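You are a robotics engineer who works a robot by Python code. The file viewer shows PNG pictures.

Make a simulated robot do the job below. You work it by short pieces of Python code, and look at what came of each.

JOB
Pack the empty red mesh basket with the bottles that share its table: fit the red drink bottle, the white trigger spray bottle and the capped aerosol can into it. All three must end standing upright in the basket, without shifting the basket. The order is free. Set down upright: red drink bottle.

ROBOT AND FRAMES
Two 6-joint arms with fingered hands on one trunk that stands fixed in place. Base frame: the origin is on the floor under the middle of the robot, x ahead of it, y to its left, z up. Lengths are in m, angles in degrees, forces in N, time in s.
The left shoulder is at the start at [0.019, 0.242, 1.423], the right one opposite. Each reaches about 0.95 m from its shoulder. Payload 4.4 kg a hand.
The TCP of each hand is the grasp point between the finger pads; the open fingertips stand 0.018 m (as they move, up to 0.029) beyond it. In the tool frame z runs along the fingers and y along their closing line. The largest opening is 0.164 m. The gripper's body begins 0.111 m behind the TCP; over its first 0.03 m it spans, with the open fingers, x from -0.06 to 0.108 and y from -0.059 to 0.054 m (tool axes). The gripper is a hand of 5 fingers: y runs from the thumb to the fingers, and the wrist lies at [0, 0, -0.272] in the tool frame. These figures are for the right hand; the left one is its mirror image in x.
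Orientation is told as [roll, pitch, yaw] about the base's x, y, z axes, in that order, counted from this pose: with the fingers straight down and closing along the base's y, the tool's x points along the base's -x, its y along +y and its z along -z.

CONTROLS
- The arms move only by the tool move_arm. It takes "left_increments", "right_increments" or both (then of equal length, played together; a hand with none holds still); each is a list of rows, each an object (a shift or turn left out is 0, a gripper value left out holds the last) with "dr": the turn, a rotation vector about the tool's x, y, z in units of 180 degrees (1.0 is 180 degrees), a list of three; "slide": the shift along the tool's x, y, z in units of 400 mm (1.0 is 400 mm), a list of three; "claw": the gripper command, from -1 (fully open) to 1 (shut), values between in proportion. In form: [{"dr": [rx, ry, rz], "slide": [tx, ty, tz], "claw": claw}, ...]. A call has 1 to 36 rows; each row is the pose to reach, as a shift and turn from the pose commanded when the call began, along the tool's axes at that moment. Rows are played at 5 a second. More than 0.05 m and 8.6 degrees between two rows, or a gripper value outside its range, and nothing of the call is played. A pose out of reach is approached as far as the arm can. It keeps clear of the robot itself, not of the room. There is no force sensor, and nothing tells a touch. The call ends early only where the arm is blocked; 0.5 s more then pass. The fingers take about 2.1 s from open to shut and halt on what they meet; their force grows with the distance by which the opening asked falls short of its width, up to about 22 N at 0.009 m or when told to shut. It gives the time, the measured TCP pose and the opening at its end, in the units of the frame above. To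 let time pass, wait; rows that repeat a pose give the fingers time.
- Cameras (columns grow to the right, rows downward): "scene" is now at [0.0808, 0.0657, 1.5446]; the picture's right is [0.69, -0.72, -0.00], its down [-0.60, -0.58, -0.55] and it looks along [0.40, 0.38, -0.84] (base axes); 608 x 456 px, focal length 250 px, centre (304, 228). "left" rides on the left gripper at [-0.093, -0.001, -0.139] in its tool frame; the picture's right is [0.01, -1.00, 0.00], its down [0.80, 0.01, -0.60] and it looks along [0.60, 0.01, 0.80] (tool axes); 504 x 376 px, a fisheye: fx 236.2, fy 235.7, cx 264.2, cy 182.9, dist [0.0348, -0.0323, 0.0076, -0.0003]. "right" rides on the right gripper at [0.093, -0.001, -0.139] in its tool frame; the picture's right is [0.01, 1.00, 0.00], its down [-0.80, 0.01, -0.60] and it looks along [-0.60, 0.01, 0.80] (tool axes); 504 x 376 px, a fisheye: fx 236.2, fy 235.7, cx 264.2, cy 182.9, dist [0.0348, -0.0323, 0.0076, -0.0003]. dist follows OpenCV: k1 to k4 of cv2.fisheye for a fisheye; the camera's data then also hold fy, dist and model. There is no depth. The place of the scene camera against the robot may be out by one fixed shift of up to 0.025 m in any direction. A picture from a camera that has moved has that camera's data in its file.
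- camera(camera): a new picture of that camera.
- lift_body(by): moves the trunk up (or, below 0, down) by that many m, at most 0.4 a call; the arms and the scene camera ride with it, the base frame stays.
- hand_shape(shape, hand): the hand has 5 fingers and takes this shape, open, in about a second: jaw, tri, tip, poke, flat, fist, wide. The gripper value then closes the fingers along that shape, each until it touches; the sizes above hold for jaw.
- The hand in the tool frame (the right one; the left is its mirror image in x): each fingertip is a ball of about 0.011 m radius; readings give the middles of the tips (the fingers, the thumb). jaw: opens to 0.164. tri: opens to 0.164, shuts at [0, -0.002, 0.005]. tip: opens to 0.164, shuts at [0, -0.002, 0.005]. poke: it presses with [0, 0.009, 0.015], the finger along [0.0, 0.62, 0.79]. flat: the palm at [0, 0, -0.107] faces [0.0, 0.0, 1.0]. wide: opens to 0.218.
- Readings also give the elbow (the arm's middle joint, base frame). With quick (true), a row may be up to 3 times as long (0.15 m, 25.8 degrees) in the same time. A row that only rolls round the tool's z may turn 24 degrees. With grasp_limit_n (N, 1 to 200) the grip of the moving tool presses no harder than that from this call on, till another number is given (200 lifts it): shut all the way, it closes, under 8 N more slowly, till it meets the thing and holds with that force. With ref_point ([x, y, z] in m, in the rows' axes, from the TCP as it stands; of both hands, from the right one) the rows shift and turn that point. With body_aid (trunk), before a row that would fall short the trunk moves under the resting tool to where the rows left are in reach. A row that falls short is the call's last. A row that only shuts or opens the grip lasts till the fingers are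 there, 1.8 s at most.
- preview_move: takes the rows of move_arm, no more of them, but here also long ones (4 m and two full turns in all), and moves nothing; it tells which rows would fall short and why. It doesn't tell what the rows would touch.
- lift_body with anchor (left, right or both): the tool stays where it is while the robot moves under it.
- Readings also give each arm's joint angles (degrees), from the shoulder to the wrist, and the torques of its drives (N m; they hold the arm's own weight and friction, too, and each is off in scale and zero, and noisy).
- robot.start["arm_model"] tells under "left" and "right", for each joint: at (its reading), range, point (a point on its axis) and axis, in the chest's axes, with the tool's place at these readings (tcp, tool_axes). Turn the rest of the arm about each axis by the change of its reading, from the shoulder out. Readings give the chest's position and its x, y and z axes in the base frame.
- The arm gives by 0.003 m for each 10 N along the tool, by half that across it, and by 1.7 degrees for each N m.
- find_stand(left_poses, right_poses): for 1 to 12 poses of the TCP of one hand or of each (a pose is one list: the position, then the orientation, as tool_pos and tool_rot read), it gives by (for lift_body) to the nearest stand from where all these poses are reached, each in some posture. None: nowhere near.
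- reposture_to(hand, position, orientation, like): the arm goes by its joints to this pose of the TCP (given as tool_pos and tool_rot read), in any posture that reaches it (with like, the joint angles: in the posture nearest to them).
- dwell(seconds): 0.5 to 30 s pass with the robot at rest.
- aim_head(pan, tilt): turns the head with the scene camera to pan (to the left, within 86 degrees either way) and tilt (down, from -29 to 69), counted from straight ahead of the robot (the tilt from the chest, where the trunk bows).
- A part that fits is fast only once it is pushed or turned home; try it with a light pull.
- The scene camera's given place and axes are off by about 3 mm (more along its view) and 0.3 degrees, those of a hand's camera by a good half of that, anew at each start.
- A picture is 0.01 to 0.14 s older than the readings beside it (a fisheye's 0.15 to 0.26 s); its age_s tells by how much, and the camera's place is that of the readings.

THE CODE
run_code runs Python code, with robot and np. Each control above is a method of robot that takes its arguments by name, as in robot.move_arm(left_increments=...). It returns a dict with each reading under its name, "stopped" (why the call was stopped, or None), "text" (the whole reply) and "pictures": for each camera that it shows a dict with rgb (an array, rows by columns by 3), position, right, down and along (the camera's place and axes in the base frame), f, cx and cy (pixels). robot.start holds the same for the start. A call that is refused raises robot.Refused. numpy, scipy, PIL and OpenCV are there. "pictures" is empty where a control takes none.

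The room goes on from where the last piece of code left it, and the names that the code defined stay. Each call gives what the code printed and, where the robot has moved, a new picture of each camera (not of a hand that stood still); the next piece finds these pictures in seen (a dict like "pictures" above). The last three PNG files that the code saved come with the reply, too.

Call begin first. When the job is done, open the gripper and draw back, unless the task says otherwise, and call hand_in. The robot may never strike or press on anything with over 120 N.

Request:
begin()

```text
The code runs in /workdir/runs/start0.
clock: 0.0
left_tool_pos: [0.376, 0.5775, 1.131]
left_tool_rot: [-0.2, 0.2, 0.0]
left_finger_gap: 0.1639
left_shape: jaw
left_fingertips: [[-0.0432, 0.0926, 0.0055], [-0.0148, 0.0932, 0.0063], [0.0144, 0.0924, 0.0056], [0.0429, 0.0919, 0.0057], [-0.0001, -0.0976, 0.0033]]
left_joint angles: [-4.3, 92.0, 0.0, 100.9, -88.9, 85.5, -80.4]
left_joint torques: [8.02, 18.74, 0.05, -3.53, -0.66, 0.23, 0.37]
left_elbow: [0.0422, 0.5993, 1.4336]
right_tool_pos: [0.6535, 0.0163, 1.1952]
right_tool_rot: [-0.2, 0.2, -0.1]
right_finger_gap: 0.1639
right_shape: jaw
right_fingertips: [[0.0429, 0.0928, 0.0068], [0.014, 0.0926, 0.0069], [-0.0135, 0.092, 0.0067], [-0.0435, 0.0925, 0.0078], [0.0005, -0.0958, 0.0036]]
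right_joint angles: [77.5, -4.6, 0.0, 44.0, 12.7, -115.2, -62.7]
right_joint torques: [29.14, 4.14, 0.66, 8.27, -0.19, 0.12, -0.21]
right_elbow: [0.369, -0.124, 1.3591]
trunk travel left (down, up): [-0.675, 0.067]
chest position: [0.0098, 0.0055, 1.4217]
chest axes: [[1.0, 0.0002, -0.0071], [-0.0002, 1.0, -0.0045], [0.0071, 0.0045, 1.0]]
head pan, tilt: [43.9, 56.3]
at 0 s; pictures: scene, right, left
```

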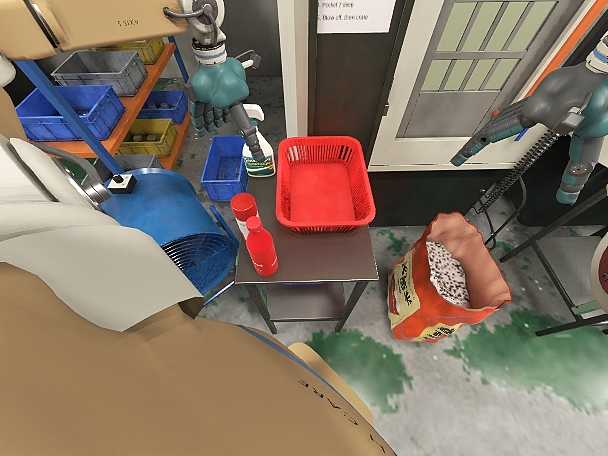

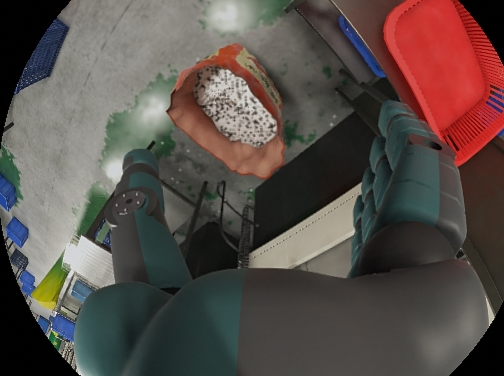

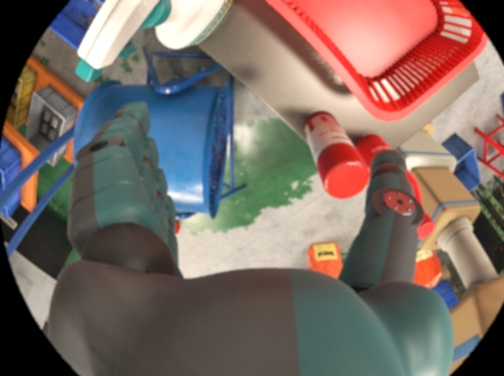

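```python
import numpy as np, cv2, json
from PIL import Image
s=robot.start
print(s.keys())
for k,v in s['pictures'].items():
    print(k,{a:(b if a!='rgb' else b.shape) for a,b in v.items()})
print(json.dumps(s['arm_model'],default=lambda o:o.tolist()))
def save(p,name,scale=2,crop=None):
    im=p['rgb'] if isinstance(p,dict) else p
    if crop: im=im[crop[1]:crop[3],crop[0]:crop[2]]
    im=cv2.resize(np.ascontiguousarray(im),None,fx=scale,fy=scale,interpolation=cv2.INTER_CUBIC)
    Image.fromarray(im).save(name)
save(s['pictures']['scene'],'a.png',4,(180,80,420,340))
save(s['pictures']['left'],'b.png',2)
```

```text
dict_keys(['stopped', 'text', 'clock', 'left_tool_pos', 'left_tool_rot', 'left_finger_gap', 'left_shape', 'left_fingertips', 'left_joint angles', 'left_joint torques', 'left_elbow', 'right_tool_pos', 'right_tool_rot', 'right_finger_gap', 'right_shape', 'right_fingertips', 'right_joint angles', 'right_joint torques', 'right_elbow', 'trunk travel left (down, up)', 'chest position', 'chest axes', 'head pan, tilt', 'pictures', 'arm_model'])
scene {'position': array([0.0808, 0.0657, 1.5446]), 'right': array([ 0.6933, -0.7206, -0.001 ]), 'down': array([-0.6026, -0.579 , -0.5491]), 'along': array([ 0.3952,  0.3813, -0.8357]), 'f': 250.0, 'cx': 304.0, 'cy': 228.0, 'age_s': 0.027, 'rgb': (456, 608, 3)}
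right {'position': array([0.5626, 0.0152, 1.3372]), 'right': array([-0.0109,  0.9999, -0.002 ]), 'down': array([0.8002, 0.0099, 0.5997]), 'along': array([ 0.5997,  0.0049, -0.8002]), 'f': 236.2, 'cx': 264.2, 'cy': 182.9, 'fy': 235.7, 'dist': array([ 0.0348, -0.0323,  0.0076, -0.0003]), 'model': 'fisheye', 'age_s': 0.177, 'rgb': (376, 504, 3)}
left {'position': array([0.4694, 0.5791, 1.2685]), 'right': array([-0.0109, -0.9999,  0.0024]), 'down': array([-0.7973,  0.0101,  0.6035]), 'along': array([-0.6035,  0.0046, -0.7973]), 'f': 236.2, 'cx': 264.2, 'cy': 182.9, 'fy': 235.7, 'dist': array([ 0.0348, -0.0323,  0.0076, -0.0003]), 'model': 'fisheye', 'age_s': 0.212, 'rgb': (376, 504, 3)}
{"left": {"at": [-4.29, 92.0, 0.0, 100.87, -88.85, 85.47, -80.37], "range": [[-66.0, 170.0], [-23.0, 147.0], [0.0, 0.0], [2.0, 144.0], [-164.0, 164.0], [-115.0, 115.0], [-172.0, 172.0]], "point": [[0.0113, 0.164, 0.0019], [0.0097, 0.2359, 0.0023], [0.0076, 0.3419, 0.0065], [0.0335, 0.5898, 0.0144], [0.1414, 0.6029, 0.0078], [0.3597, 0.5659, -0.0082], [0.3601, 0.5662, -0.0632]], "axis": [[0.0018, -0.954, -0.2998], [0.9976, 0.0225, -0.0653], [0.0, 0.0, 0.0], [-0.0662, 0.0387, -0.9971], [-0.9834, 0.1664, 0.0717], [0.1673, 0.9859, 0.007], [-0.0084, -0.0057, 0.9999]], "slides": [false, false, false, false, false, false, false], "tcp": [0.362, 0.5675, -0.2801], "tool_axes": [[-1.0, 0.0001, -0.0084], [0.0, 1.0, 0.0057], [0.0084, 0.0057, -0.9999]]}, "right": {"at": [77.49, -4.56, 0.0, 44.02, 12.66, -115.15, -62.7], "range": [[-66.0, 170.0], [-23.0, 147.0], [0.0, 0.0], [2.0, 144.0], [-164.0, 164.0], [-115.0, 115.0], [-172.0, 172.0]], "point": [[0.0113, -0.1769, 0.0003], [0.032, -0.244, 0.0161], [0.1284, -0.2126, -0.0152], [0.3598, -0.1306, -0.0593], [0.4581, -0.0877, -0.0406], [0.6357, 0.0034, 0.0565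], [0.6363, 0.0038, 0.0016]], "axis": [[-0.0018, -0.9567, 0.2912], [-0.2109, -0.2843, -0.9353], [0.0, 0.0, 0.0], [0.3606, -0.9119, 0.1959], [0.7999, 0.4103, 0.4379], [0.457, -0.8895, -0.0013], [0.0121, 0.0076, -0.9999]], "slides": [false, false, false, false, false, false, false], "tcp": [0.639, 0.0055, -0.2154], "tool_axes": [[-0.9999, 0.002, -0.0121], [0.0019, 1.0, 0.0077], [0.0121, 0.0076, -0.9999]]}}
at 0 s; pictures: a.png, b.png
```

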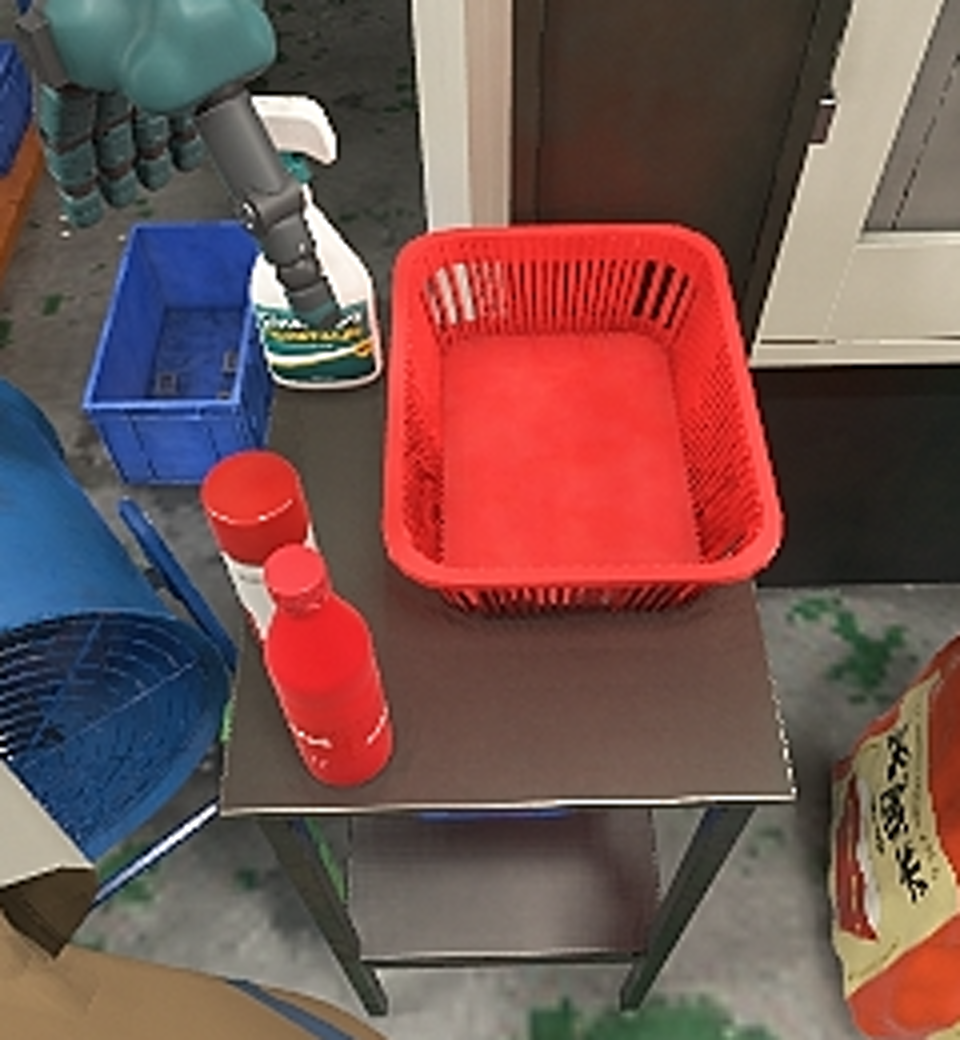

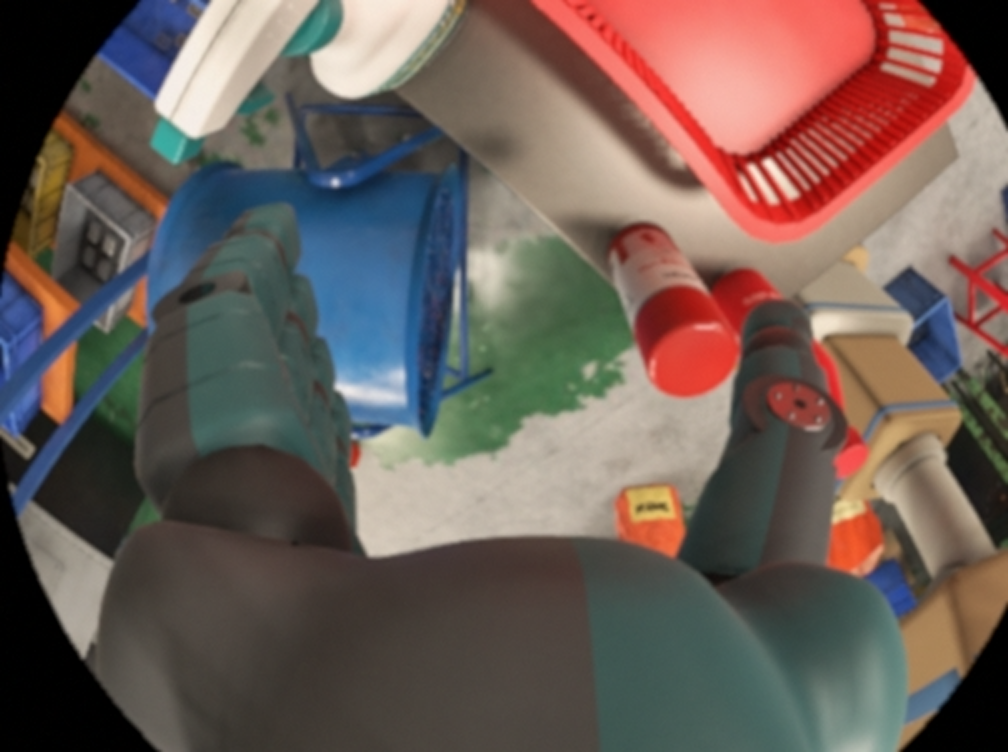

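```python
from scipy.spatial.transform import Rotation as Rot
from scipy.optimize import least_squares
np.set_printoptions(precision=4,suppress=True)
def ray(p,u,v):
    if p.get('model')=='fisheye':
        x=(u-p['cx'])/p['f']; y=(v-p['cy'])/p['fy']
        rd=np.hypot(x,y); th=rd; k=p['dist']
        for _ in range(30):
            th=th-(th*(1+k[0]*th**2+k[1]*th**4+k[2]*th**6+k[3]*th**8)-rd)/(1+3*k[0]*th**2+5*k[1]*th**4+7*k[2]*th**6+9*k[3]*th**8)
        d=np.array([np.sin(th)*x/max(rd,1e-9),np.sin(th)*y/max(rd,1e-9),np.cos(th)])
    else:
        d=np.array([(u-p['cx'])/p['f'],(v-p['cy'])/p['f'],1.])
    w=d[0]*p['right']+d[1]*p['down']+d[2]*p['along']
    return np.array(p['position']),w/np.linalg.norm(w)
def proj(p,X):
    X=np.atleast_2d(X)-p['position']
    c=np.stack([X@p['right'],X@p['down'],X@p['along']],1)
    if p.get('model')=='fisheye':
        r=np.hypot(c[:,0],c[:,1]); th=np.arctan2(r,c[:,2]); k=p['dist']
        rd=th*(1+k[0]*th**2+k[1]*th**4+k[2]*th**6+k[3]*th**8)
        return np.stack([p['cx']+p['f']*rd*c[:,0]/np.maximum(r,1e-9),p['cy']+p['fy']*rd*c[:,1]/np.maximum(r,1e-9)],1)
    return np.stack([p['cx']+p['f']*c[:,0]/c[:,2],p['cy']+p['f']*c[:,1]/c[:,2]],1)
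def tri(obs):
    A=np.zeros((3,3));b=np.zeros(3);rs=[]
    for p,u,v in obs:
        o,d=ray(p,u,v);M=np.eye(3)-np.outer(d,d);A+=M;b+=M@o;rs.append((o,M))
    X=np.linalg.solve(A,b)
    return X,[round(float(np.linalg.norm(M@(X-o))),4) for o,M in rs]
def onz(p,u,v,z):
    o,d=ray(p,u,v);return o+d*(z-o[2])/d[2]
S0=s['pictures']['scene'];L0=s['pictures']['left'];R0=s['pictures']['right']
def sc(u,v): return (S0,180+u/4-.375,80+v/4-.375)
print('table NR',tri([sc(795,797),(L0,479,77.5)]))
print('can top',tri([sc(252,487),(L0,346,180)]))
print('bottle top',tri([sc(295,570),(L0,426,229)]))
print('basket NL rim',tri([sc(398,565),(L0,388,120)]))
print('basket NR rim',tri([sc(770,568),(L0,486,40),(R0,391,10)]))
save(R0,'a.png',2)
```

```text
table NR (array([0.44  , 0.0988, 0.8501]), [0.008, 0.008])
can top (array([0.2799, 0.4751, 1.0231]), [0.008, 0.008])
bottle top (array([0.2379, 0.3587, 1.0872]), [0.0106, 0.0106])
basket NL rim (array([0.3391, 0.3972, 0.9533]), [0.0128, 0.0128])
basket NR rim (array([0.5124, 0.2121, 0.9564]), [0.0037, 0.0106, 0.0094])
at 0 s; pictures: a.png
```

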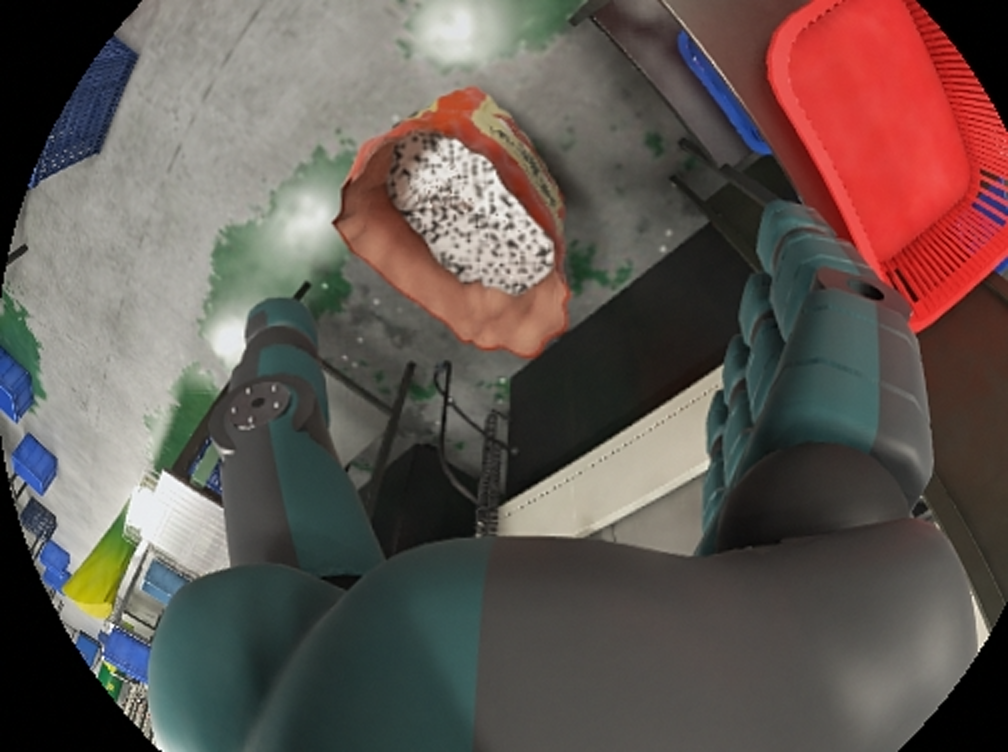

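```python
R00=np.diag([-1.,1,-1])
def Rof(rpy): return Rot.from_euler('xyz',rpy,degrees=True).as_matrix()@R00
def rpyof(R): return Rot.from_matrix(R@R00.T).as_euler('xyz',degrees=True)
last=dict(s)
cmd={h:(np.array(s[h+'_tool_pos']),Rof(s[h+'_tool_rot'])) for h in('left','right')}
def upd(r):
    global last
    last={**last,**r}
def sync(h): cmd[h]=(np.array(last[h+'_tool_pos']),Rof(last[h+'_tool_rot']))
def rows_to(h,wps,step=0.03,rstep=6,claw=None,ease=True):
    p0,Rs=cmd[h];rows=[];pa,Ra=p0,Rs
    for pb,Rb in wps:
        pb=np.array(pb,float)
        if Rb is None: Rb=Ra
        elif np.shape(Rb)==(3,): Rb=Rof(Rb)
        rv=Rot.from_matrix(Ra.T@Rb).as_rotvec()
        k=1.5 if ease else 1
        n=max(1,int(np.ceil(k*np.linalg.norm(pb-pa)/step)),int(np.ceil(k*np.degrees(np.linalg.norm(rv))/rstep)))
        for i in range(1,n+1):
            t=i/n
            if ease: t=t*t*(3-2*t)
            p=pa+(pb-pa)*t;R=Ra@Rot.from_rotvec(rv*t).as_matrix()
            row={'slide':(Rs.T@(p-p0)/0.4).tolist(),'dr':(Rot.from_matrix(Rs.T@R).as_rotvec()/np.pi).tolist()}
            if claw is not None: row['claw']=claw
            rows.append(row)
        pa,Ra=pb,Rb
    return rows,(pa,Ra)
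def rep(h,r):
    print(h,'t',r.get('clock'),'pos',r[h+'_tool_pos'],'rot',r[h+'_tool_rot'],'gap',r[h+'_finger_gap'],'stopped',r['stopped'])
    print('   q',r[h+'_joint angles'],'elbow',r[h+'_elbow'],'tq',r[h+'_joint torques'])
def go(h,p,R=None,step=0.04,rstep=8,claw=None,ease=True,**kw):
    rows,end=rows_to(h,[(p,R)],step,rstep,claw,ease)
    assert len(rows)<=36,len(rows)
    r=robot.move_arm(**{h+'_increments':rows},**kw);upd(r);rep(h,r)
    err=np.linalg.norm(np.array(r[h+'_tool_pos'])-end[0])
    if r['stopped'] or err>0.008:
        print('!!',err,r['text'][:600]);sync(h)
    else: cmd[h]=end
    return r
def prev(h,wps):
    rows,_=rows_to(h,wps,0.15,25,None,False)
    r=robot.preview_move(**{h+'_increments':rows});print(r['text'])
    return r
def cam(c):
    r=robot.camera(camera=c);return r['pictures'][c]
prev('left',[([0.376,0.5775,1.25],[0,0,0]),([0.5,0.55,1.27],[0,0,0])])
r=go('left',[0.376,0.5775,1.25],[0,0,0])
print(r['pictures'].keys())
L1=cam('left');S1=cam('scene')
```

```text
left hand would fall short: row 1, 2 (row 1: the arm can't take that pose from this posture; short by 0.04 m and 0.0 degrees; no clear posture reaches the last pose from here; it does with the tool turned by [11.0, -11.0, 0.0] degrees about the base axes; with body_aid the robot looks for a place from which the rows are in reach)
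left fingertips at the last pose, as now bent (base frame): [[0.539, 0.642, 1.266], [0.51, 0.642, 1.266], [0.482, 0.642, 1.266], [0.453, 0.642, 1.266], [0.496, 0.452, 1.269]]
left t 1.3 pos [0.3813, 0.5776, 1.2188] rot [-0.1, 0.7, 0.1] gap 0.1639 stopped None
   q [-8.2, 111.2, 0.0, 98.3, -70.0, 79.6, -84.6] elbow [0.0515, 0.5719, 1.5491] tq [9.13, 16.91, -0.42, -7.14, -0.55, 0.28, 0.33]
!! 0.03164711677230634 clock: 1.3
left_tool_pos: [0.3813, 0.5776, 1.2188]
left_tool_rot: [-0.1, 0.7, 0.1]
left_finger_gap: 0.1639
left_shape: jaw
left_fingertips: [[-0.0432, 0.0926, 0.0055], [-0.0148, 0.0932, 0.0063], [0.0144, 0.0924, 0.0056], [0.0429, 0.0919, 0.0057], [-0.0001, -0.0976, 0.0033]]
left_joint angles: [-8.2, 111.2, 0.0, 98.3, -70.0, 79.6, -84.6]
left_joint torques: [9.13, 16.91, -0.42, -7.14, -0.55, 0.28, 0.33]
left_elbow: [0.0515, 0.5719, 1.5491]
left hand out of reach, approached as far as the arm can: row 4 (row 4: the arm can't take that pose from this posture; short by 0.018 m and 0.0 degrees)
rig
dict_keys([])
at 1 s; pictures: scene, left
```

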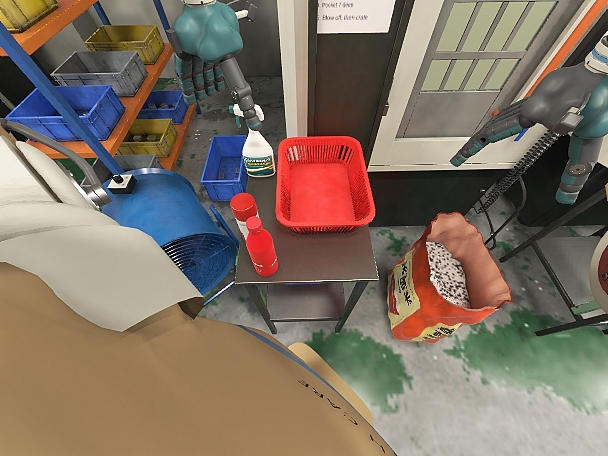

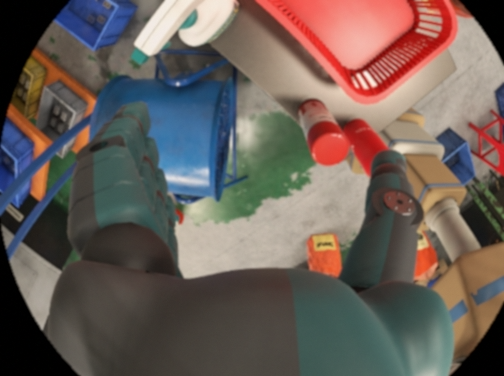

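```python
AM=s['arm_model']
def fk(h,q,chest=None,full=False):
    m=AM[h];R=np.eye(3);t=np.zeros(3);pts=[];axs=[]
    for i in range(7):
        a=np.array(m['axis'][i]);p=np.array(m['point'][i])
        pts.append(R@p+t);axs.append(R@a)
        if np.linalg.norm(a)<.5: continue
        Ri=Rot.from_rotvec(a/np.linalg.norm(a)*np.radians(q[i]-m['at'][i])).as_matrix()
        t=R@(p-Ri@p)+t;R=R@Ri
    P=R@np.array(m['tcp'])+t;RR=R@np.array(m['tool_axes']).T
    cp,ca=chest if chest else (np.array(last['chest position']),np.array(last['chest axes']).T)
    if full: return cp+ca@P,ca@RR,np.array([cp+ca@x for x in pts]),np.array([ca@x for x in axs])
    return cp+ca@P,ca@RR
for h in('left','right'):
    P,R=fk(h,last[h+'_joint angles']);print(P,rpyof(R),last[h+'_tool_pos'],last[h+'_tool_rot'])
print(last['chest position'],last['chest axes'])
idx=[0,1,3,4,5,6]
def ik(h,P,R,q0,dz=0):
    ch=(np.array(last['chest position'])+[0,0,dz],np.array(last['chest axes']).T)
    rg=np.array(AM[h]['range'])[idx];q=np.array(q0,float)
    for it in range(60):
        p,r,pts,axs=fk(h,q,ch,True)
        e=np.r_[P-p,0.3*Rot.from_matrix(R@r.T).as_rotvec()]
        if np.linalg.norm(e)<2e-4:break
        J=np.array([np.r_[np.cross(axs[i],p-pts[i]),0.3*axs[i]] for i in idx]).T
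        dq=J.T@np.linalg.solve(J@J.T+1e-4*np.eye(6),e)
        dq*=min(1,0.3/np.abs(dq).max())
        q[idx]=np.clip(q[idx]+np.degrees(dq),rg[:,0],rg[:,1])
    return q,np.linalg.norm(e),pts[3]
def margin(h,q):
    rg=np.array(AM[h]['range'])[idx];return np.min(np.minimum(q[idx]-rg[:,0],rg[:,1]-q[idx]))
for name,P in [('bottle',[0.238,0.359,1.05]),('bottle up',[0.238,0.359,1.19]),('can',[0.28,0.475,1.0]),('can up',[0.28,0.475,1.14]),('spray',[0.45,0.65,1.06]),('spray up',[0.45,0.65,1.2]),('bask',[0.52,0.40,1.05]),('bask up',[0.52,0.40,1.2])]:
    for h in('left','right'):
        for dz in (0,0.06):
            q,e,el=ik(h,np.array(P),Rof([0,0,0]),s[h+'_joint angles'],dz)
            print(name,h,dz,q.round(0),round(e,3),el.round(2))
save(L1,'a.png',2)
save(S1,'b.png',5,(200,80,400,300))
```

```text
[0.3744 0.5715 1.2236] [ 0.1206  0.4352 -0.0468] [0.3813, 0.5776, 1.2188] [-0.1, 0.7, 0.1]
[0.647  0.0114 1.2016] [ 0.094  -0.2088 -0.0208] [0.6534, 0.0168, 1.195] [-0.3, 0.2, -0.1]
[0.0101, 0.0057, 1.422] [[1.0, -0.0001, -0.0073], [0.0, 1.0, -0.0047], [0.0073, 0.0047, 1.0]]
bottle left 0 [ -48.  147.    0.  142. -123.   16.    1.] 0.029 [0.2  0.46 1.63]
bottle left 0.06 [ -18.   47.    0.  139. -132.  107.  -60.] 0.0 [-0.05  0.5   1.25]
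bottle right 0 [ -66.  -23.    0.  144. -164.  115.  -25.] 0.686 [-0.23 -0.06  1.24]
bottle right 0.06 [ -66.  -23.    0.  144. -164.  115.  -69.] 0.833 [-0.23 -0.06  1.3 ]
bottle up left 0 [ -7. 125.   0. 144. -74.  60. -38.] 0.039 [0.05 0.58 1.53]
bottle up left 0.06 [-19. 119.   0. 144. -89.  56. -35.] 0.03 [0.04 0.59 1.56]
bottle up right 0 [ -66.   -9.    0.  144. -148.    6.  155.] 1.019 [-0.27 -0.13  1.24]
bottle up right 0.06 [ -66.  -23.    0.  144. -147.   99.   55.] 0.544 [-0.23 -0.06  1.3 ]
can left 0 [ -21.   76.    0.  122. -111.   80.  -65.] 0.0 [-0.02  0.58  1.34]
can left 0.06 [ -18.   60.    0.  116. -124.   86.  -73.] 0.0 [-0.04  0.55  1.31]
can right 0 [ -66.  -23.    0.  144. -149.   96.   38.] 0.633 [-0.23 -0.06  1.24]
can right 0.06 [ -66.  -23.    0.  140. -164.   92.  -24.] 0.762 [-0.23 -0.06  1.3 ]
can up left 0 [-27. 126.   0. 124. -75.  51. -61.] 0.042 [0.05 0.58 1.53]
can up left 0.06 [-34. 118.   0. 125. -86.  47. -59.] 0.019 [0.03 0.59 1.55]
can up right 0 [ -66.  -23.    0.  138. -164.   -8.  172.] 1.182 [-0.23 -0.06  1.24]
can up right 0.06 [ -66.  -21.    0.  141. -119.   11.  120.] 1.1 [-0.25 -0.09  1.3 ]
spray left 0 [  20.   64.    0.   69. -119.   99. -103.] 0.0 [0.14 0.55 1.29]
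spray left 0.06 [  19.   59.    0.   65. -124.   94. -106.] 0.0 [0.14 0.54 1.32]
spray right 0 [ 94. -23.   0.  19.   6. -83.   0.] 0.527 [0.3  0.01 1.47]
spray right 0.06 [ 87. -23.   0.  19.  -1. -83.  -0.] 0.563 [0.31 0.   1.5 ]
spray up left 0 [  28.   74.    0.   72. -112.  111. -100.] 0.0 [0.15 0.57 1.36]
spray up left 0.06 [  24.   70.    0.   72. -114.  106. -100.] 0.0 [0.14 0.57 1.39]
spray up right 0 [109. -23.   0.  19.  19. -86.   1.] 0.445 [0.26 0.03 1.54]
spray up right 0.06 [103. -23.   0.  19.  14. -85.   1.] 0.48 [0.28 0.02 1.57]
bask left 0 [  29.   36.    0.   90. -142.  115.  -81.] 0.019 [0.22 0.43 1.19]
bask left 0.06 [  26.   32.    0.   86. -147.  111.  -84.] 0.0 [0.21 0.41 1.23]
bask right 0 [ 83. -23.   0.  21.   4. -88. -26.] 0.252 [ 0.31 -0.    1.42]
bask right 0.06 [ 76. -23.   0.  22.  -3. -85. -26.] 0.281 [ 0.31 -0.02  1.45]
bask up left 0 [  43.   45.    0.   94. -127.  115.  -71.] 0.123 [0.27 0.46 1.28]
bask up left 0.06 [  36.   42.    0.   94. -133.  115.  -75.] 0.083 [0.25 0.45 1.3 ]
bask up right 0 [101. -23.   0.  19.  18. -95. -24.] 0.178 [0.28 0.02 1.5 ]
bask up right 0.06 [ 94. -23.   0.  20.  13. -92. -25.] 0.207 [0.3  0.01 1.53]
at 1 s; pictures: a.png, b.png
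```

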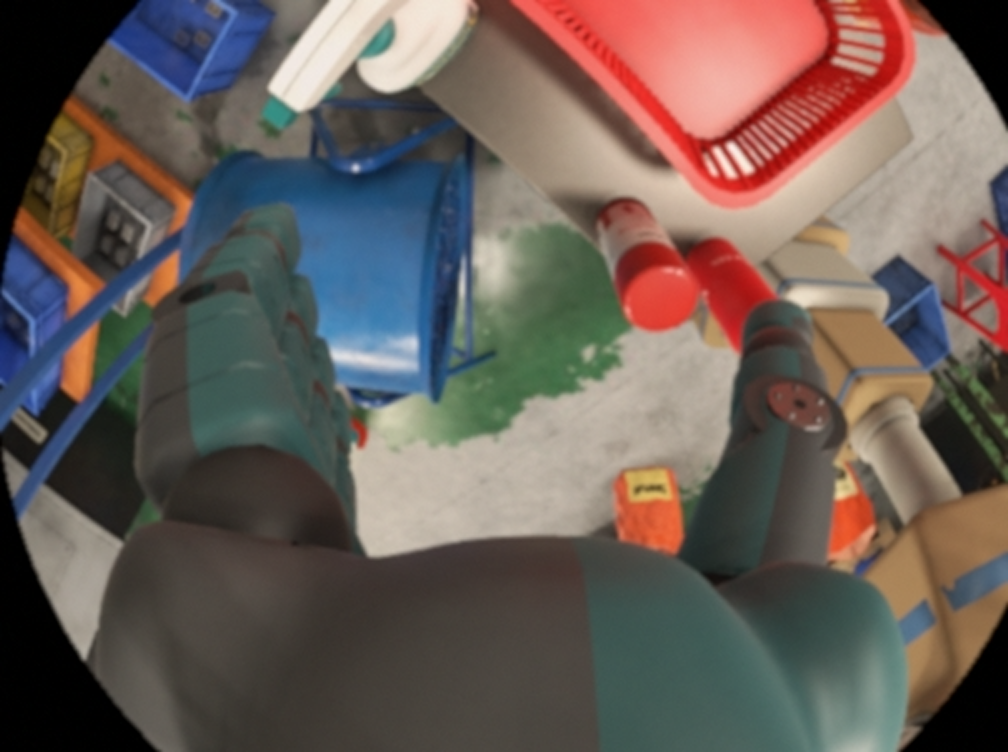

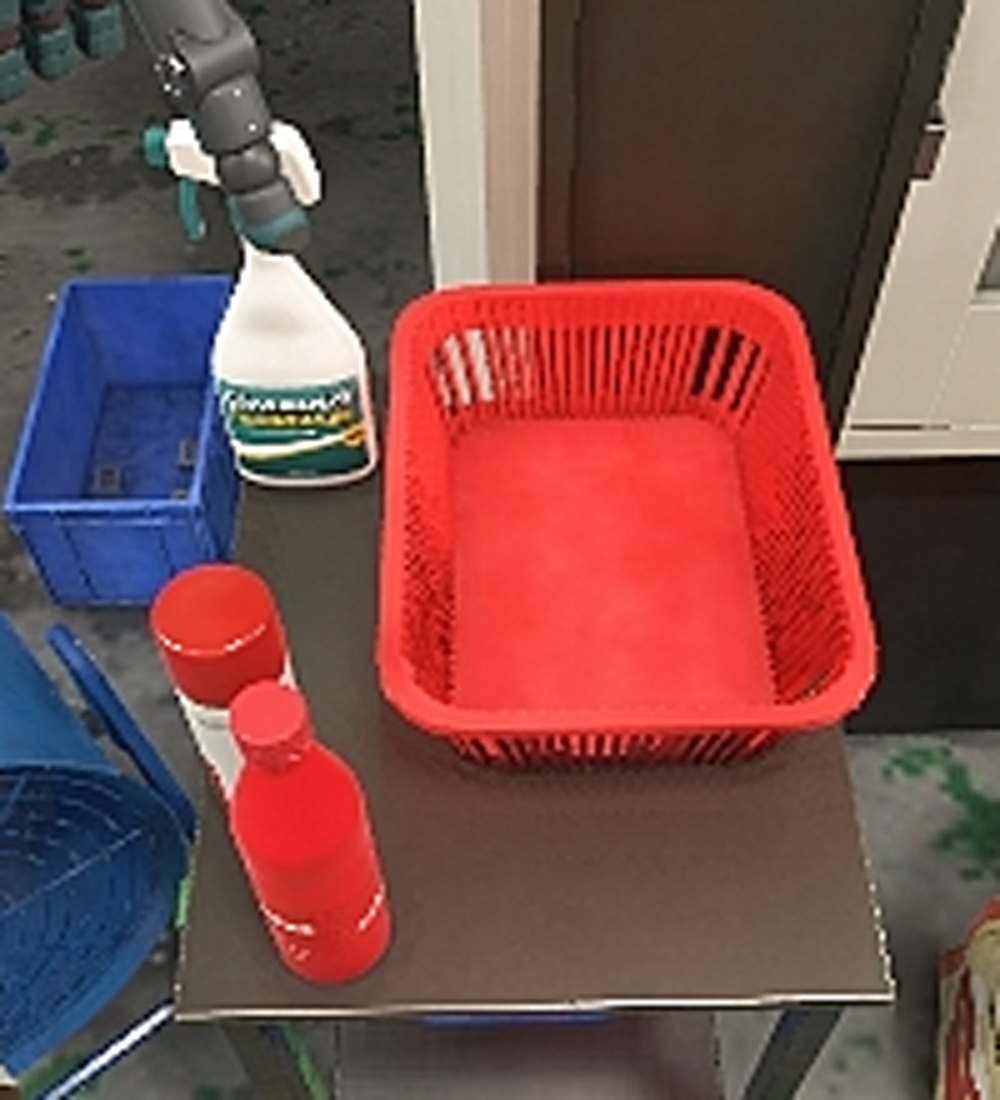

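```python
OFF=np.array([0.0068,0.0058,-0.0056])
def ikl(P,rpy,dz=0,q0=None):
    return ik('left',np.array(P)-OFF,Rof(rpy),q0 if q0 is not None else [0,60,0,100,-110,60,-70],dz)
pts=[('bottle',[0.238,0.359,1.04]),('bottle up',[0.238,0.359,1.18]),('can',[0.28,0.475,1.0]),('can up',[0.28,0.475,1.14]),('spray',[0.45,0.65,1.06]),('spray up',[0.45,0.65,1.2]),('bask',[0.52,0.40,1.03]),('bask up',[0.52,0.40,1.2])]
yaws=[-90,-60,-45,-30,-15,0,15,30,45,60,90]
for dz in (0,0.06):
  for tilt in (15,30,45,60):
    print('dz',dz,'tilt',tilt,yaws)
    for name,P in pts:
        o=[]
        for y in yaws:
            q,e,el=ikl(P,[0,-tilt,y],dz)
            o.append('%3d'%margin('left',q) if e<0.002 else '  x')
        print('   %-10s'%name,' '.join(o))
```

```text
dz 0 tilt 15 [-90, -60, -45, -30, -15, 0, 15, 30, 45, 60, 90]
   bottle       7   x   x   x   x   x   x   x   x   x   x
   bottle up    x   x   x   x   x   x   x   x   x   x   x
   can          1  17   x   x   x   x  11   9   9   9   8
   can up       x   x   x   x   x   x   x   x   x   x   x
   spray        x   3  20  35  39  41  40  36  31  25  13
   spray up     x   8  21  29  36  41  41  36  27  18   2
   bask         1  13  15  16  14  12   8   4   1   x   x
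   bask up      x   1   3   4   2   x   x   x   x   x   x
dz 0 tilt 30 [-90, -60, -45, -30, -15, 0, 15, 30, 45, 60, 90]
   bottle       x   x   x   x   x   x   x   x   x   x   x
   bottle up    x   x   x   x   x   x   x   x   x   x   x
   can          x   x   x   x   x   x   x   3   1   x   x
   can up       x   x   x   x   x   x   x   x   x   x   x
   spray        x   x   8  26  48  45  45  41  31  23   8
   spray up     x   x  13   x   x   x   x   x   x  30   x
   bask         x  28  36  37  32  20   7   x   x   x   x
   bask up      1  23  32  31  25  21   7   x   x   x   x
dz 0 tilt 45 [-90, -60, -45, -30, -15, 0, 15, 30, 45, 60, 90]
   bottle       x   x   x   x   x   x   x   x   x   x   x
   bottle up    x   x   x   x   x   x   x   x   x   x   x
   can          x   x   x   x   x   x   x   x   x   x   x
   can up       x   x   x   x   x   x   x   x   x   x   x
   spray        x   x   x   6  21  31  22  14   8   x   x
   spray up     x   x   x   x   x   x   x   x   x  26   x
   bask         x  15  34  37  28  12   x   x   x   x   x
   bask up      2  29  37  27  19  12   9   x   x   x   x
dz 0 tilt 60 [-90, -60, -45, -30, -15, 0, 15, 30, 45, 60, 90]
   bottle       x   x   x   x   x   x   x   x   x   x   x
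   bottle up    x   x   x   x   x   x   x   x   x   x   x
   can          x   x   x   x   5   x   x   x   x   x   x
   can up       x   x   x   x   x   x   x   x   x   x   x
   spray        x   x   x   x   x  14   x   x   x   x   x
   spray up     x   x   x   x   x   x   x   x   x   x   x
   bask         x   x  12  37  30   2   x   x   x   x   x
   bask up      x  13  19   8   x   7   x   x   x   x   x
dz 0.06 tilt 15 [-90, -60, -45, -30, -15, 0, 15, 30, 45, 60, 90]
   bottle      12   7   4   2   0   x   x   x   x   x   x
   bottle up    x   x   x   x   x   x   x   x   x   x   x
   can          x  30  27  24  21  19  17  15  15  15  10
   can up       x   x   x   x   x   x   x   x   x   x   7
   spray        x   x  17  35  41  42  41  38  33  28  18
   spray up     x   6  24  32  38  41  40  36  29  21   7
   bask         x  18  20  21  20  17  10   4   x   x   x
   bask up      x   5   8   8   6   3   x   x   x   x   x
dz 0.06 tilt 30 [-90, -60, -45, -30, -15, 0, 15, 30, 45, 60, 90]
   bottle       1  14  10   5   0   x   x   x   x   x   x
   bottle up    x   x   x   x   x   x   x   x   x   x   x
   can          x   5  23  19  18  16   6   x   x   x   x
   can up       x   x   x   x   x   x   x   x   x   x   x
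   spray        x   x   4  23  46  51  46  33  22  14   1
   spray up     x   x  12  26   x   x   x   x  36  28   1
   bask         x  22  39  40  28  14   1   x   x   x   x
   bask up      4  25  33  32  26  22  11   x   x   x   x
dz 0.06 tilt 45 [-90, -60, -45, -30, -15, 0, 15, 30, 45, 60, 90]
   bottle       x   x   2   6   5   x   x   x   x   x   x
   bottle up    x   x   x   x   x   x   x   x   x   x   x
   can          x   x   x   x  13   x   x   x   x   x   x
   can up       x   x   x   x   x   x   x   x   x   x   x
   spray        x   x   x   3  24  41  27   9   0   x   x
   spray up     x   x   x   0   x   x   x   x  21  13   x
   bask         x   8  27  43  30   9   x   x   x   x   x
   bask up      x  25  39  29  20  14   7   x   x   x   x
dz 0.06 tilt 60 [-90, -60, -45, -30, -15, 0, 15, 30, 45, 60, 90]
   bottle       x   x   x   x   x   2   1   x   x   x   x
   bottle up    x   x   x   x   x   x   x   x   x   x   x
   can          x   x   x   x   x  13   x   x   x   x   x
   can up       x   x   x   x   x   x   x   x   x   x   x
   spray        x   x   x   x   x   6   x   x   x   x   x
   spray up     x   x   x   x   x   x   x   x   x   x   x
   bask         x   x   4  25  39   3   x   x   x   x   x
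   bask up      x   9  21  30  19   6   x   x   x   x   x
at 1 s; pictures: none, as the robot has not moved
```

```python
from scipy.spatial import cKDTree
def rotm(a,th):
    a=np.array(a)/np.linalg.norm(a);K=np.array([[0,-a[2],a[1]],[a[2],0,-a[0]],[-a[1],a[0],0]])
    th=np.asarray(th)[...,None,None]
    return np.eye(3)+np.sin(th)*K+(1-np.cos(th))*(K@K)
def wristfk(h,Q):
    m=AM[h];W=np.tile(np.array(m['point'][5]),(len(Q),1));E=np.tile(np.array(m['point'][3]),(len(Q),1));R=np.tile(np.eye(3),(len(Q),1,1))
    for j,i in ((2,3),(1,1),(0,0)):
        Ri=rotm(m['axis'][i],np.radians(Q[:,j]-m['at'][i]));p=np.array(m['point'][i])
        W=np.einsum('nij,nj->ni',Ri,W-p)+p;E=np.einsum('nij,nj->ni',Ri,E-p)+p;R=Ri@R
    return W,R,E
TB={}
for h in('left','right'):
    G=np.array(np.meshgrid(np.arange(-66,171,4.),np.arange(-23,148,4.),np.arange(2,145,4.),indexing='ij')).reshape(3,-1).T
    W,_,_=wristfk(h,G);TB[h]=(G,cKDTree(W))
def ikall(h,P,R,dz=0):
    m=AM[h];cp=np.array(last['chest position'])+[0,0,dz];ca=np.array(last['chest axes']).T
    if np.shape(R)==(3,):R=Rof(R)
    Pc=ca.T@(np.array(P)-OFF-cp);Rc=ca.T@R
    T0=np.array(m['tool_axes']).T;wl=T0.T@(np.array(m['point'][5])-np.array(m['tcp']))
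    W=Pc+Rc@wl
    G,T=TB[h];d,ii=T.query(W,30)
    if d[0]>0.05:return []
    seeds=[]
    for i in ii:
        if all(np.abs(G[i]-x).max()>15 for x in seeds):seeds.append(G[i])
    Q=np.array(seeds)
    for it in range(8):
        n=len(Q);QQ=np.concatenate([Q,Q+[.01,0,0],Q+[0,.01,0],Q+[0,0,.01]])
        w=wristfk(h,QQ)[0].reshape(4,n,3);J=np.stack([(w[k]-w[0])/.01 for k in(1,2,3)],2)
        dq=np.linalg.solve(J.transpose(0,2,1)@J+1e-9*np.eye(3),(J.transpose(0,2,1)@(W-w[0])[...,None]))[...,0]
        Q=Q+np.clip(dq,-15,15)
    w,R3,E=wristfk(h,Q);out=[]
    a5,a6,a7=[np.array(m['axis'][i])/np.linalg.norm(m['axis'][i]) for i in(4,5,6)]
    for q,ww,r3,e in zip(Q,w,R3,E):
        if np.linalg.norm(ww-W)>5e-4:continue
        M=r3.T@Rc@T0.T
        v=M@a7;c=a5@v
        A=a5@a7-(a5@a6)*(a6@a7);B=a5@np.cross(a6,a7);C=c-(a5@a6)*(a6@a7)
        for sg in(1,-1):
            t6=np.arctan2(B,A)+sg*np.arccos(np.clip(C/np.hypot(A,B),-1,1))
            u=rotm(a6,t6)@a7;up=u-a5*(a5@u);vp=v-a5*(a5@v)
            t5=np.arctan2(a5@np.cross(up,vp),up@vp)
            R7=(rotm(a5,t5)@rotm(a6,t6)).T@M;t7=Rot.from_matrix(R7).as_rotvec()@a7
            wq=(np.degrees([t5,t6,t7])+np.array(m['at'][4:])+180)%360-180
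            qq=np.r_[q[0],q[1],0,q[2],wq]
            if not any(np.abs(qq-o[1]).max()<1 for o in out): out.append((margin(h,qq),qq,cp+ca@e))
    return sorted(out,key=lambda o:-o[0])
print(ikall('left',last['left_tool_pos'],last['left_tool_rot']))
yaws=[-120,-105,-90,-75,-60,-45,-30,-15,0,15,30,45,60,75,90,105,120]
import time;t0=time.time()
for h in('left','right'):
 for dz in (0.06,):
  for tilt in (0,15,30,45,60,75,90):
    print(h,'dz',dz,'tilt',tilt)
    print('   %-10s'%'',' '.join('%4d'%y for y in yaws))
    for name,P in pts:
        if h=='right' and name.startswith('spray'):continue
        o=[]
        for y in yaws:
            so=ikall(h,P,[0,-tilt,y],dz)
            o.append('%4d'%so[0][0] if so and so[0][0]>0 else '   .')
        print('   %-10s'%name,' '.join(o))
print(time.time()-t0)
```

```text
.    .    .   21   13    1    .    .    .
   bask          .    7   15   27   41   53   43   35   30   28   29   27   23   18    9    1    .
   bask up       .    .    7   23   41   39   29   20   14   11   10    4    1    .    .    .    .
left dz 0.06 tilt 60
              -120 -105  -90  -75  -60  -45  -30  -15    0   15   30   45   60   75   90  105  120
   bottle        .   14   32   30   20   12    6    4    2    2    .    .    .    .    .    .    0
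   bottle up     7   26    .    .    .    .    .    .    .    .    .    .    .    .    .    .    .
   can           .    .   12   28   27   17   19   14   13   14   17   18   16   13   15   10    .
   can up        .    2   20   21    9    .    .    .    .    .    .    .    .    2   10    .    .
   spray         .    .    .    .    .   12   24   16   23   15    8    8    7   10   15   10    6
   spray up      .    .    .    .    .   22    .    .    .    .    .    8    1    7    1    .    .
   bask          .    .    .   23   42   57   49   39   32   29   26   18   15   15   15    4    2
   bask up       .    .    5   25   42   42   30   19   12    8    9   15   16   14    1    .    .
left dz 0.06 tilt 75
              -120 -105  -90  -75  -60  -45  -30  -15    0   15   30   45   60   75   90  105  120
   bottle        .    1   17   29   24   18   11    7    4    3    0    .    .    .    .    .    .
   bottle up     .   12   18   17    .    .    .    .    .    .    .    .    .    .    .    .    .
   can           .    .    .    9   27   28   25   19   16   16   17   21   12    9   12   13    .
   can up        .    .    4   20   27   12    2    .    .    3    4    3    3    .    5   10    .
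   spray         .    .    .    .    .    .   15   17   36   38   29   25   29   34   25   15   10
   spray up      .    .    .    .    .   16    9   28   17   18   13    3   10   21   11    2    .
   bask          .    .    .    .   34   36   37   48   40   34   22   14   12   13   16    6    .
   bask up       .    .    .   21   28   23   27   23   15   11   13   11    7   10   11    .    .
left dz 0.06 tilt 90
              -120 -105  -90  -75  -60  -45  -30  -15    0   15   30   45   60   75   90  105  120
   bottle        .    .    2   17   29   25   18   13   10    8    7    .    .    .    .    .    .
   bottle up     .    0   15   24   17    7    1    .    .    .    .    .    .    .    .    .    .
   can           .    .    .    .    5   26   34   27   23   21   22   21   14   12   13    9    .
   can up        .    .    .    7   25   24   15    9    7    8   11   16    5    2    6   13    .
   spray         .    .    .    .    .    .    .   29   46   43   44   49   45   41   28   17    .
   spray up      .    .    .    .    .    .   16   34   30   29   32   29   32   33   21    9    0
   bask          .    .    .    .    .   21   24   35   42   31   22   15   13   14   13    .    .
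   bask up       .    .    .   14   18    9   14   31   17   19   21    9    6    9   14    .    .
right dz 0.06 tilt 0
              -120 -105  -90  -75  -60  -45  -30  -15    0   15   30   45   60   75   90  105  120
   bottle        .    .    .    .    .    .    .    .    .    .    .    .    .    .    .    .    .
   bottle up     .    .    .    .    .    .    .    .    .    .    .    .    .    .    .    .    .
   can           .    .    .    .    .    .    .    .    .    .    .    .    .    .    .    .    .
   can up        .    .    .    .    .    .    .    .    .    .    .    .    .    .    .    .    .
   bask          .    .    .    .    .    .    .    .    .    .    .    .    .    .    .    .    .
   bask up       .    .    .    .    .    .    .    .    .    .    .    .    .    .    .    .    .
right dz 0.06 tilt 15
              -120 -105  -90  -75  -60  -45  -30  -15    0   15   30   45   60   75   90  105  120
   bottle        .    .    .    .    .    .    .    .    .    .    .    .    .    .    .    .    .
   bottle up     .    .    .    .    .    .    .    .    .    .    .    .    .    .    .    .    .
   can           .    .    .    .    .    .    .    .    .    .    .    .    .    .    .    .    .
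   can up        .    .    .    .    .    .    .    .    .    .    .    .    .    .    .    .    .
   bask          .    .    .    .    .    .    .    .    .    .    .    .    .    .    .    .    .
   bask up       .    .    .    .    .    .    .    .    .    .    .    .    .    .    .    .    .
right dz 0.06 tilt 30
              -120 -105  -90  -75  -60  -45  -30  -15    0   15   30   45   60   75   90  105  120
   bottle        .    .    .    .    .    .    .    .    .    .    .    .    .    .    .    .    .
   bottle up     .    .    .    .    .    .    .    .    .    .    .    .    .    .    .    .    .
   can           .    .    .    .    .    .    .    .    .    .    .    .    .    .    .    .    .
   can up        .    .    .    .    .    .    .    .    .    .    .    .    .    .    .    .    .
   bask          .    .    .    .    .    .    .    .    .    .    .    .    .    .    .    .    .
   bask up       .    .    .    .    .    .    .    .    .    .    .    .    .    .    .    .    .
right dz 0.06 tilt 45
              -120 -105  -90  -75  -60  -45  -30  -15    0   15   30   45   60   75   90  105  120
   bottle        .    .    .    .    .    .    .    .    .    .    .    .    .    .    .    .    .
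   bottle up     .    .    .    .    .    .    .    .    .    .    .    .    .    .    .    .    .
   can           .    .    .    .    .    .    .    .    .    .    .    .    .    .    .    .    .
   can up        .    .    .    .    .    .    .    .    .    .    .    .    .    .    .    .    .
   bask          .    .    .    .    .    .    .    .    .    .    .    .    .    .    .    .    .
   bask up       .    .    .    .    .    .    .    .    .    .    .    .    .    .    .    .    .
right dz 0.06 tilt 60
              -120 -105  -90  -75  -60  -45  -30  -15    0   15   30   45   60   75   90  105  120
   bottle        .    .    .    .    .    .    .    .    .    .    .    .    .    .    .    .    .
   bottle up     .    .    .    .    .    .    .    .    .    .    .    .    .    .    .    .    .
   can           .    .    .    .    .    .    .    .    .    .    .    .    .    .    .    .    .
   can up        .    .    .    .    .    .    .    .    .    .    .    .    .    .    .    .    .
   bask          .    .    .    .    .    .    .    .    .    .    .    .    .    .    .    .    .
   bask up       .    .    .    .    .    .    .    .    .    .    .    .    .    .    .    .    .
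right dz 0.06 tilt 75
              -120 -105  -90  -75  -60  -45  -30  -15    0   15   30   45   60   75   90  105  120
   bottle        .    .    .    .    .    .    .    .    .    .    .    .    .    .    .    .    .
   bottle up     .    .    .    .    .    .    .    .    .    .    .    .    .    .    .    .    .
   can           .    .    .    .    .    .    .    .    .    .    .    .    .    .    .    .    .
   can up        .    .    .    .    .    .    .    .    .    .    .    .    .    .    .    .    .
   bask          .    .    .    .    .    .    .    .    .    .    .    .    .    .    .    .    .
   bask up       .    .    .    .    .    .    .    .    .    .    .    .    .    .    .    .    .
right dz 0.06 tilt 90
              -120 -105  -90  -75  -60  -45  -30  -15    0   15   30   45   60   75   90  105  120
   bottle        .    .    .    .    .    .    .    .    .    .    .    .    .    .    .    .    .
   bottle up     .    .    .    .    .    .    .    .    .    .    .    .    .    .    .    .    .
   can           .    .    .    .    .    .    .    .    .    .    .    .    .    .    .    .    .
   can up        .    .    .    .    .    .    .    .    .    .    .    .    .    .    .    .    .
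   bask          .    .    .    .    .    .    .    .    .    .    .    .    .    .    .    .    .
   bask up       .    .    .    .    .    .    .    .    .    .    .    .    .    .    .    .    .
7.697973012924194
at 1 s; pictures: none, as the robot has not moved
```

```python
def table(pts,tilts,dzs,yaws=yaws,h='left'):
 for dz in dzs:
  for tilt in tilts:
    print(h,'dz',dz,'tilt',tilt)
    print('   %-10s'%'',' '.join('%4d'%y for y in yaws))
    for name,P in pts:
        o=[]
        for y in yaws:
            so=ikall(h,P,[0,-tilt,y],dz)
            o.append('%4d'%so[0][0] if so and so[0][0]>0 else '   .')
        print('   %-10s'%name,' '.join(o))
table(pts,(0,15,30,45),(0.06,),yaws=yaws[:14])
print(ikall('left',last['left_tool_pos'],last['left_tool_rot']))
```

```text
left dz 0.06 tilt 0
              -120 -105  -90  -75  -60  -45  -30  -15    0   15   30   45   60   75
   bottle        4    4    4    4    4    4    4    4    4    4    4    4    4    4
   bottle up     .    .    .    .    .    .    .    .    .    .    .    .    .    .
   can          25   25   25   25   25   25   25   25   25   25   25   25   25   25
   can up        .    .    .    .    .    .    .    .    .    .    .    .    .    .
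   spray        20   20   20   20   20   20   20   20   20   20   20   20   20   20
   spray up      9    9    9    9    9    9    9    9    9    9    9    9    9    9
   bask          5    5    5    5    5    5    5    5    5    5    5    5    5    5
   bask up       .    .    .    .    .    .    .    .    .    .    .    .    .    .
left dz 0.06 tilt 15
              -120 -105  -90  -75  -60  -45  -30  -15    0   15   30   45   60   75
   bottle       15   14   12   10    7    4    2    .    .    .    .    .    .    .
   bottle up     .    .    .    .    .    .    .    .    .    .    .    .    .    .
   can          25   33   36   33   30   27   24   21   19   17   15   15   15   13
   can up        .    .    .    .    .    .    .    .    .    .    .    .    .    5
   spray        12   14   17   21   27   32   37   41   42   41   38   33   28   23
   spray up      .    1    5   11   18   25   32   38   41   40   36   29   21   13
   bask          4    8   11   15   18   20   21   20   18   15   12    9    6    3
   bask up       .    .    .    2    5    8    8    6    3    .    .    .    .    .
left dz 0.06 tilt 30
              -120 -105  -90  -75  -60  -45  -30  -15    0   15   30   45   60   75
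   bottle       18   26   23   19   14   10    5    0    .    .    .    .    .    .
   bottle up     .    .    .    .    .    .    .    .    .    .    .    .    .    .
   can          15   26   38   38   30   24   19   18   17   13   11   10   11    4
   can up       22   39    .    .    .    .    .    .    .    .    .    .    .    .
   spray         .    .    .   17   27   40   53   54   51   49   40   25   14    7
   spray up      .    .    0    7   21   37   40    .    .    .    .   36   28   12
   bask          3    8   15   24   32   39   42   37   33   30   23   18   12    7
   bask up       .    .    5   15   25   33   32   26   22   11    .    .    .    .
left dz 0.06 tilt 45
              -120 -105  -90  -75  -60  -45  -30  -15    0   15   30   45   60   75
   bottle       10   26   35   26   16    9    6    5    2    .    .    .    .    .
   bottle up    23    .    .    .    .    .    .    .    .    .    .    .    .    .
   can           2   13   27   42   32   23   16   13   13   15   12   11   12   16
   can up        2   19   25    .    .    .    .    .    .    .    .    .    .    .
   spray         .    .    .    .    .   38   42   46   41   41   24   15    9    4
   spray up      .    .    .    .   16   33    9    .    .    .    .   21   13    1
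   bask          .    7   15   27   41   53   43   35   30   28   29   27   23   18
   bask up       .    .    7   23   41   39   29   20   14   11   10    4    1    .
[(np.float64(31.58317964895582), array([-12.1424, 115.4168,   0.    ,  97.5736, -65.6884,  75.8263,
       -86.5181]), array([0.058 , 0.5631, 1.5679])), (np.float64(31.58317964895582), array([-12.1424, 115.4168,   0.    ,  97.5736, 114.3076, -75.8227,
        93.4865]), array([0.058 , 0.5631, 1.5679])), (np.float64(29.50822535108304), array([ -3.0598, 105.811 ,   0.    ,  98.1692, 105.4487, -85.4918,
        97.077 ]), array([0.0508, 0.5823, 1.5177])), (np.float64(29.504614988402523), array([ -3.0598, 105.811 ,   0.    ,  98.1692, -74.5481,  85.4954,
       -82.927 ]), array([0.0508, 0.5823, 1.5177]))]
at 1 s; pictures: none, as the robot has not moved
```

```python
r=robot.lift_body(by=0.06);upd(r);print(r['text']);sync('left');sync('right')
S2=cam('scene');L2=cam('left')
def chk(wps,h='left',q=None,p0=None,n=5,verbose=True):
    q=np.array(last[h+'_joint angles']) if q is None else q
    pa,Ra=cmd[h] if p0 is None else (np.array(p0[0]),Rof(p0[1]))
    ok=True
    for pb,Rb in wps:
        pb=np.array(pb,float);Rb=Rof(Rb) if np.shape(Rb)==(3,) else Rb
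        rv=Rot.from_matrix(Ra.T@Rb).as_rotvec()
        for t in np.linspace(0,1,n+1)[1:]:
            p=pa+(pb-pa)*t;R=Ra@Rot.from_rotvec(rv*t).as_matrix()
            so=ikall(h,p,R)
            if not so:
                ok=False
                if verbose:print('  none',p)
                continue
            b=min(so,key=lambda o:np.abs(o[1]-q).sum());dq=np.abs(b[1]-q).max();q=b[1]
            if b[0]<0: ok=False
            if verbose:print('  ',p.round(3),'m %.0f dq %.0f'%(b[0],dq),q.round(0),b[2].round(2))
        pa,Ra=pb,Rb
    return ok,q
wp=[([0.52,0.45,1.27],[0,-40,-46])]
chk(wp);prev('left',wp)
```

```text
clock: 2.6
left_tool_pos: [0.3807, 0.5773, 1.2798]
left_tool_rot: [-0.1, 0.7, 0.0]
left_finger_gap: 0.1639
left_shape: jaw
left_fingertips: [[-0.0432, 0.0926, 0.0055], [-0.0148, 0.0932, 0.0063], [0.0144, 0.0924, 0.0056], [0.0429, 0.0919, 0.0057], [-0.0001, -0.0976, 0.0033]]
left_joint angles: [-6.5, 109.1, 0.0, 98.5, -71.9, 81.6, -83.8]
left_joint torques: [8.45, 17.93, 0.5, -6.5, -0.66, 0.18, 0.29]
left_elbow: [0.046, 0.5789, 1.5981]
right_tool_pos: [0.6541, 0.0159, 1.2583]
right_tool_rot: [-0.3, 0.2, -0.1]
right_finger_gap: 0.1639
right_shape: jaw
right_fingertips: [[0.0429, 0.0928, 0.0068], [0.014, 0.0926, 0.0069], [-0.0135, 0.092, 0.0067], [-0.0435, 0.0925, 0.0078], [0.0005, -0.0958, 0.0036]]
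right_joint angles: [77.4, -4.6, 0.0, 43.7, 12.6, -115.0, -62.8]
right_joint torques: [27.93, 3.2, 0.37, 8.29, -0.33, 0.15, -0.24]
right_elbow: [0.3681, -0.1239, 1.4229]
trunk travel left (down, up): [-0.735, 0.007]
chest position: [0.01, 0.0067, 1.4829]
chest axes: [[1.0, 0.0, -0.0058], [0.0, 1.0, -0.0045], [0.0058, 0.0045, 1.0]]
head pan, tilt: [43.9, 56.3]
  none [0.4086 0.5518 1.2778]
  none [0.4364 0.5264 1.2759]
  none [0.4643 0.5009 1.2739]
   [0.492 0.475 1.272] m 43 dq 37 [  -1.   96.    0.  101.  -67.   61. -121.] [0.05 0.59 1.52]
   [0.52 0.45 1.27] m 41 dq 11 [   5.   85.    0.   98.  -69.   64. -131.] [0.07 0.59 1.45]
left hand would fall short: row 1, 2 (row 1: the arm can't take that pose from this posture; short by 0.05 m and 16.0 degrees; another posture of the arm reaches the last pose; with body_aid the robot looks for a place from which the rows are in reach)
left fingertips at the last pose, as now bent (base frame): [[0.605, 0.487, 1.297], [0.59, 0.503, 1.279], [0.575, 0.519, 1.261], [0.56, 0.535, 1.242], [0.445, 0.38, 1.27]]
at 3 s; pictures: scene, right, left
```

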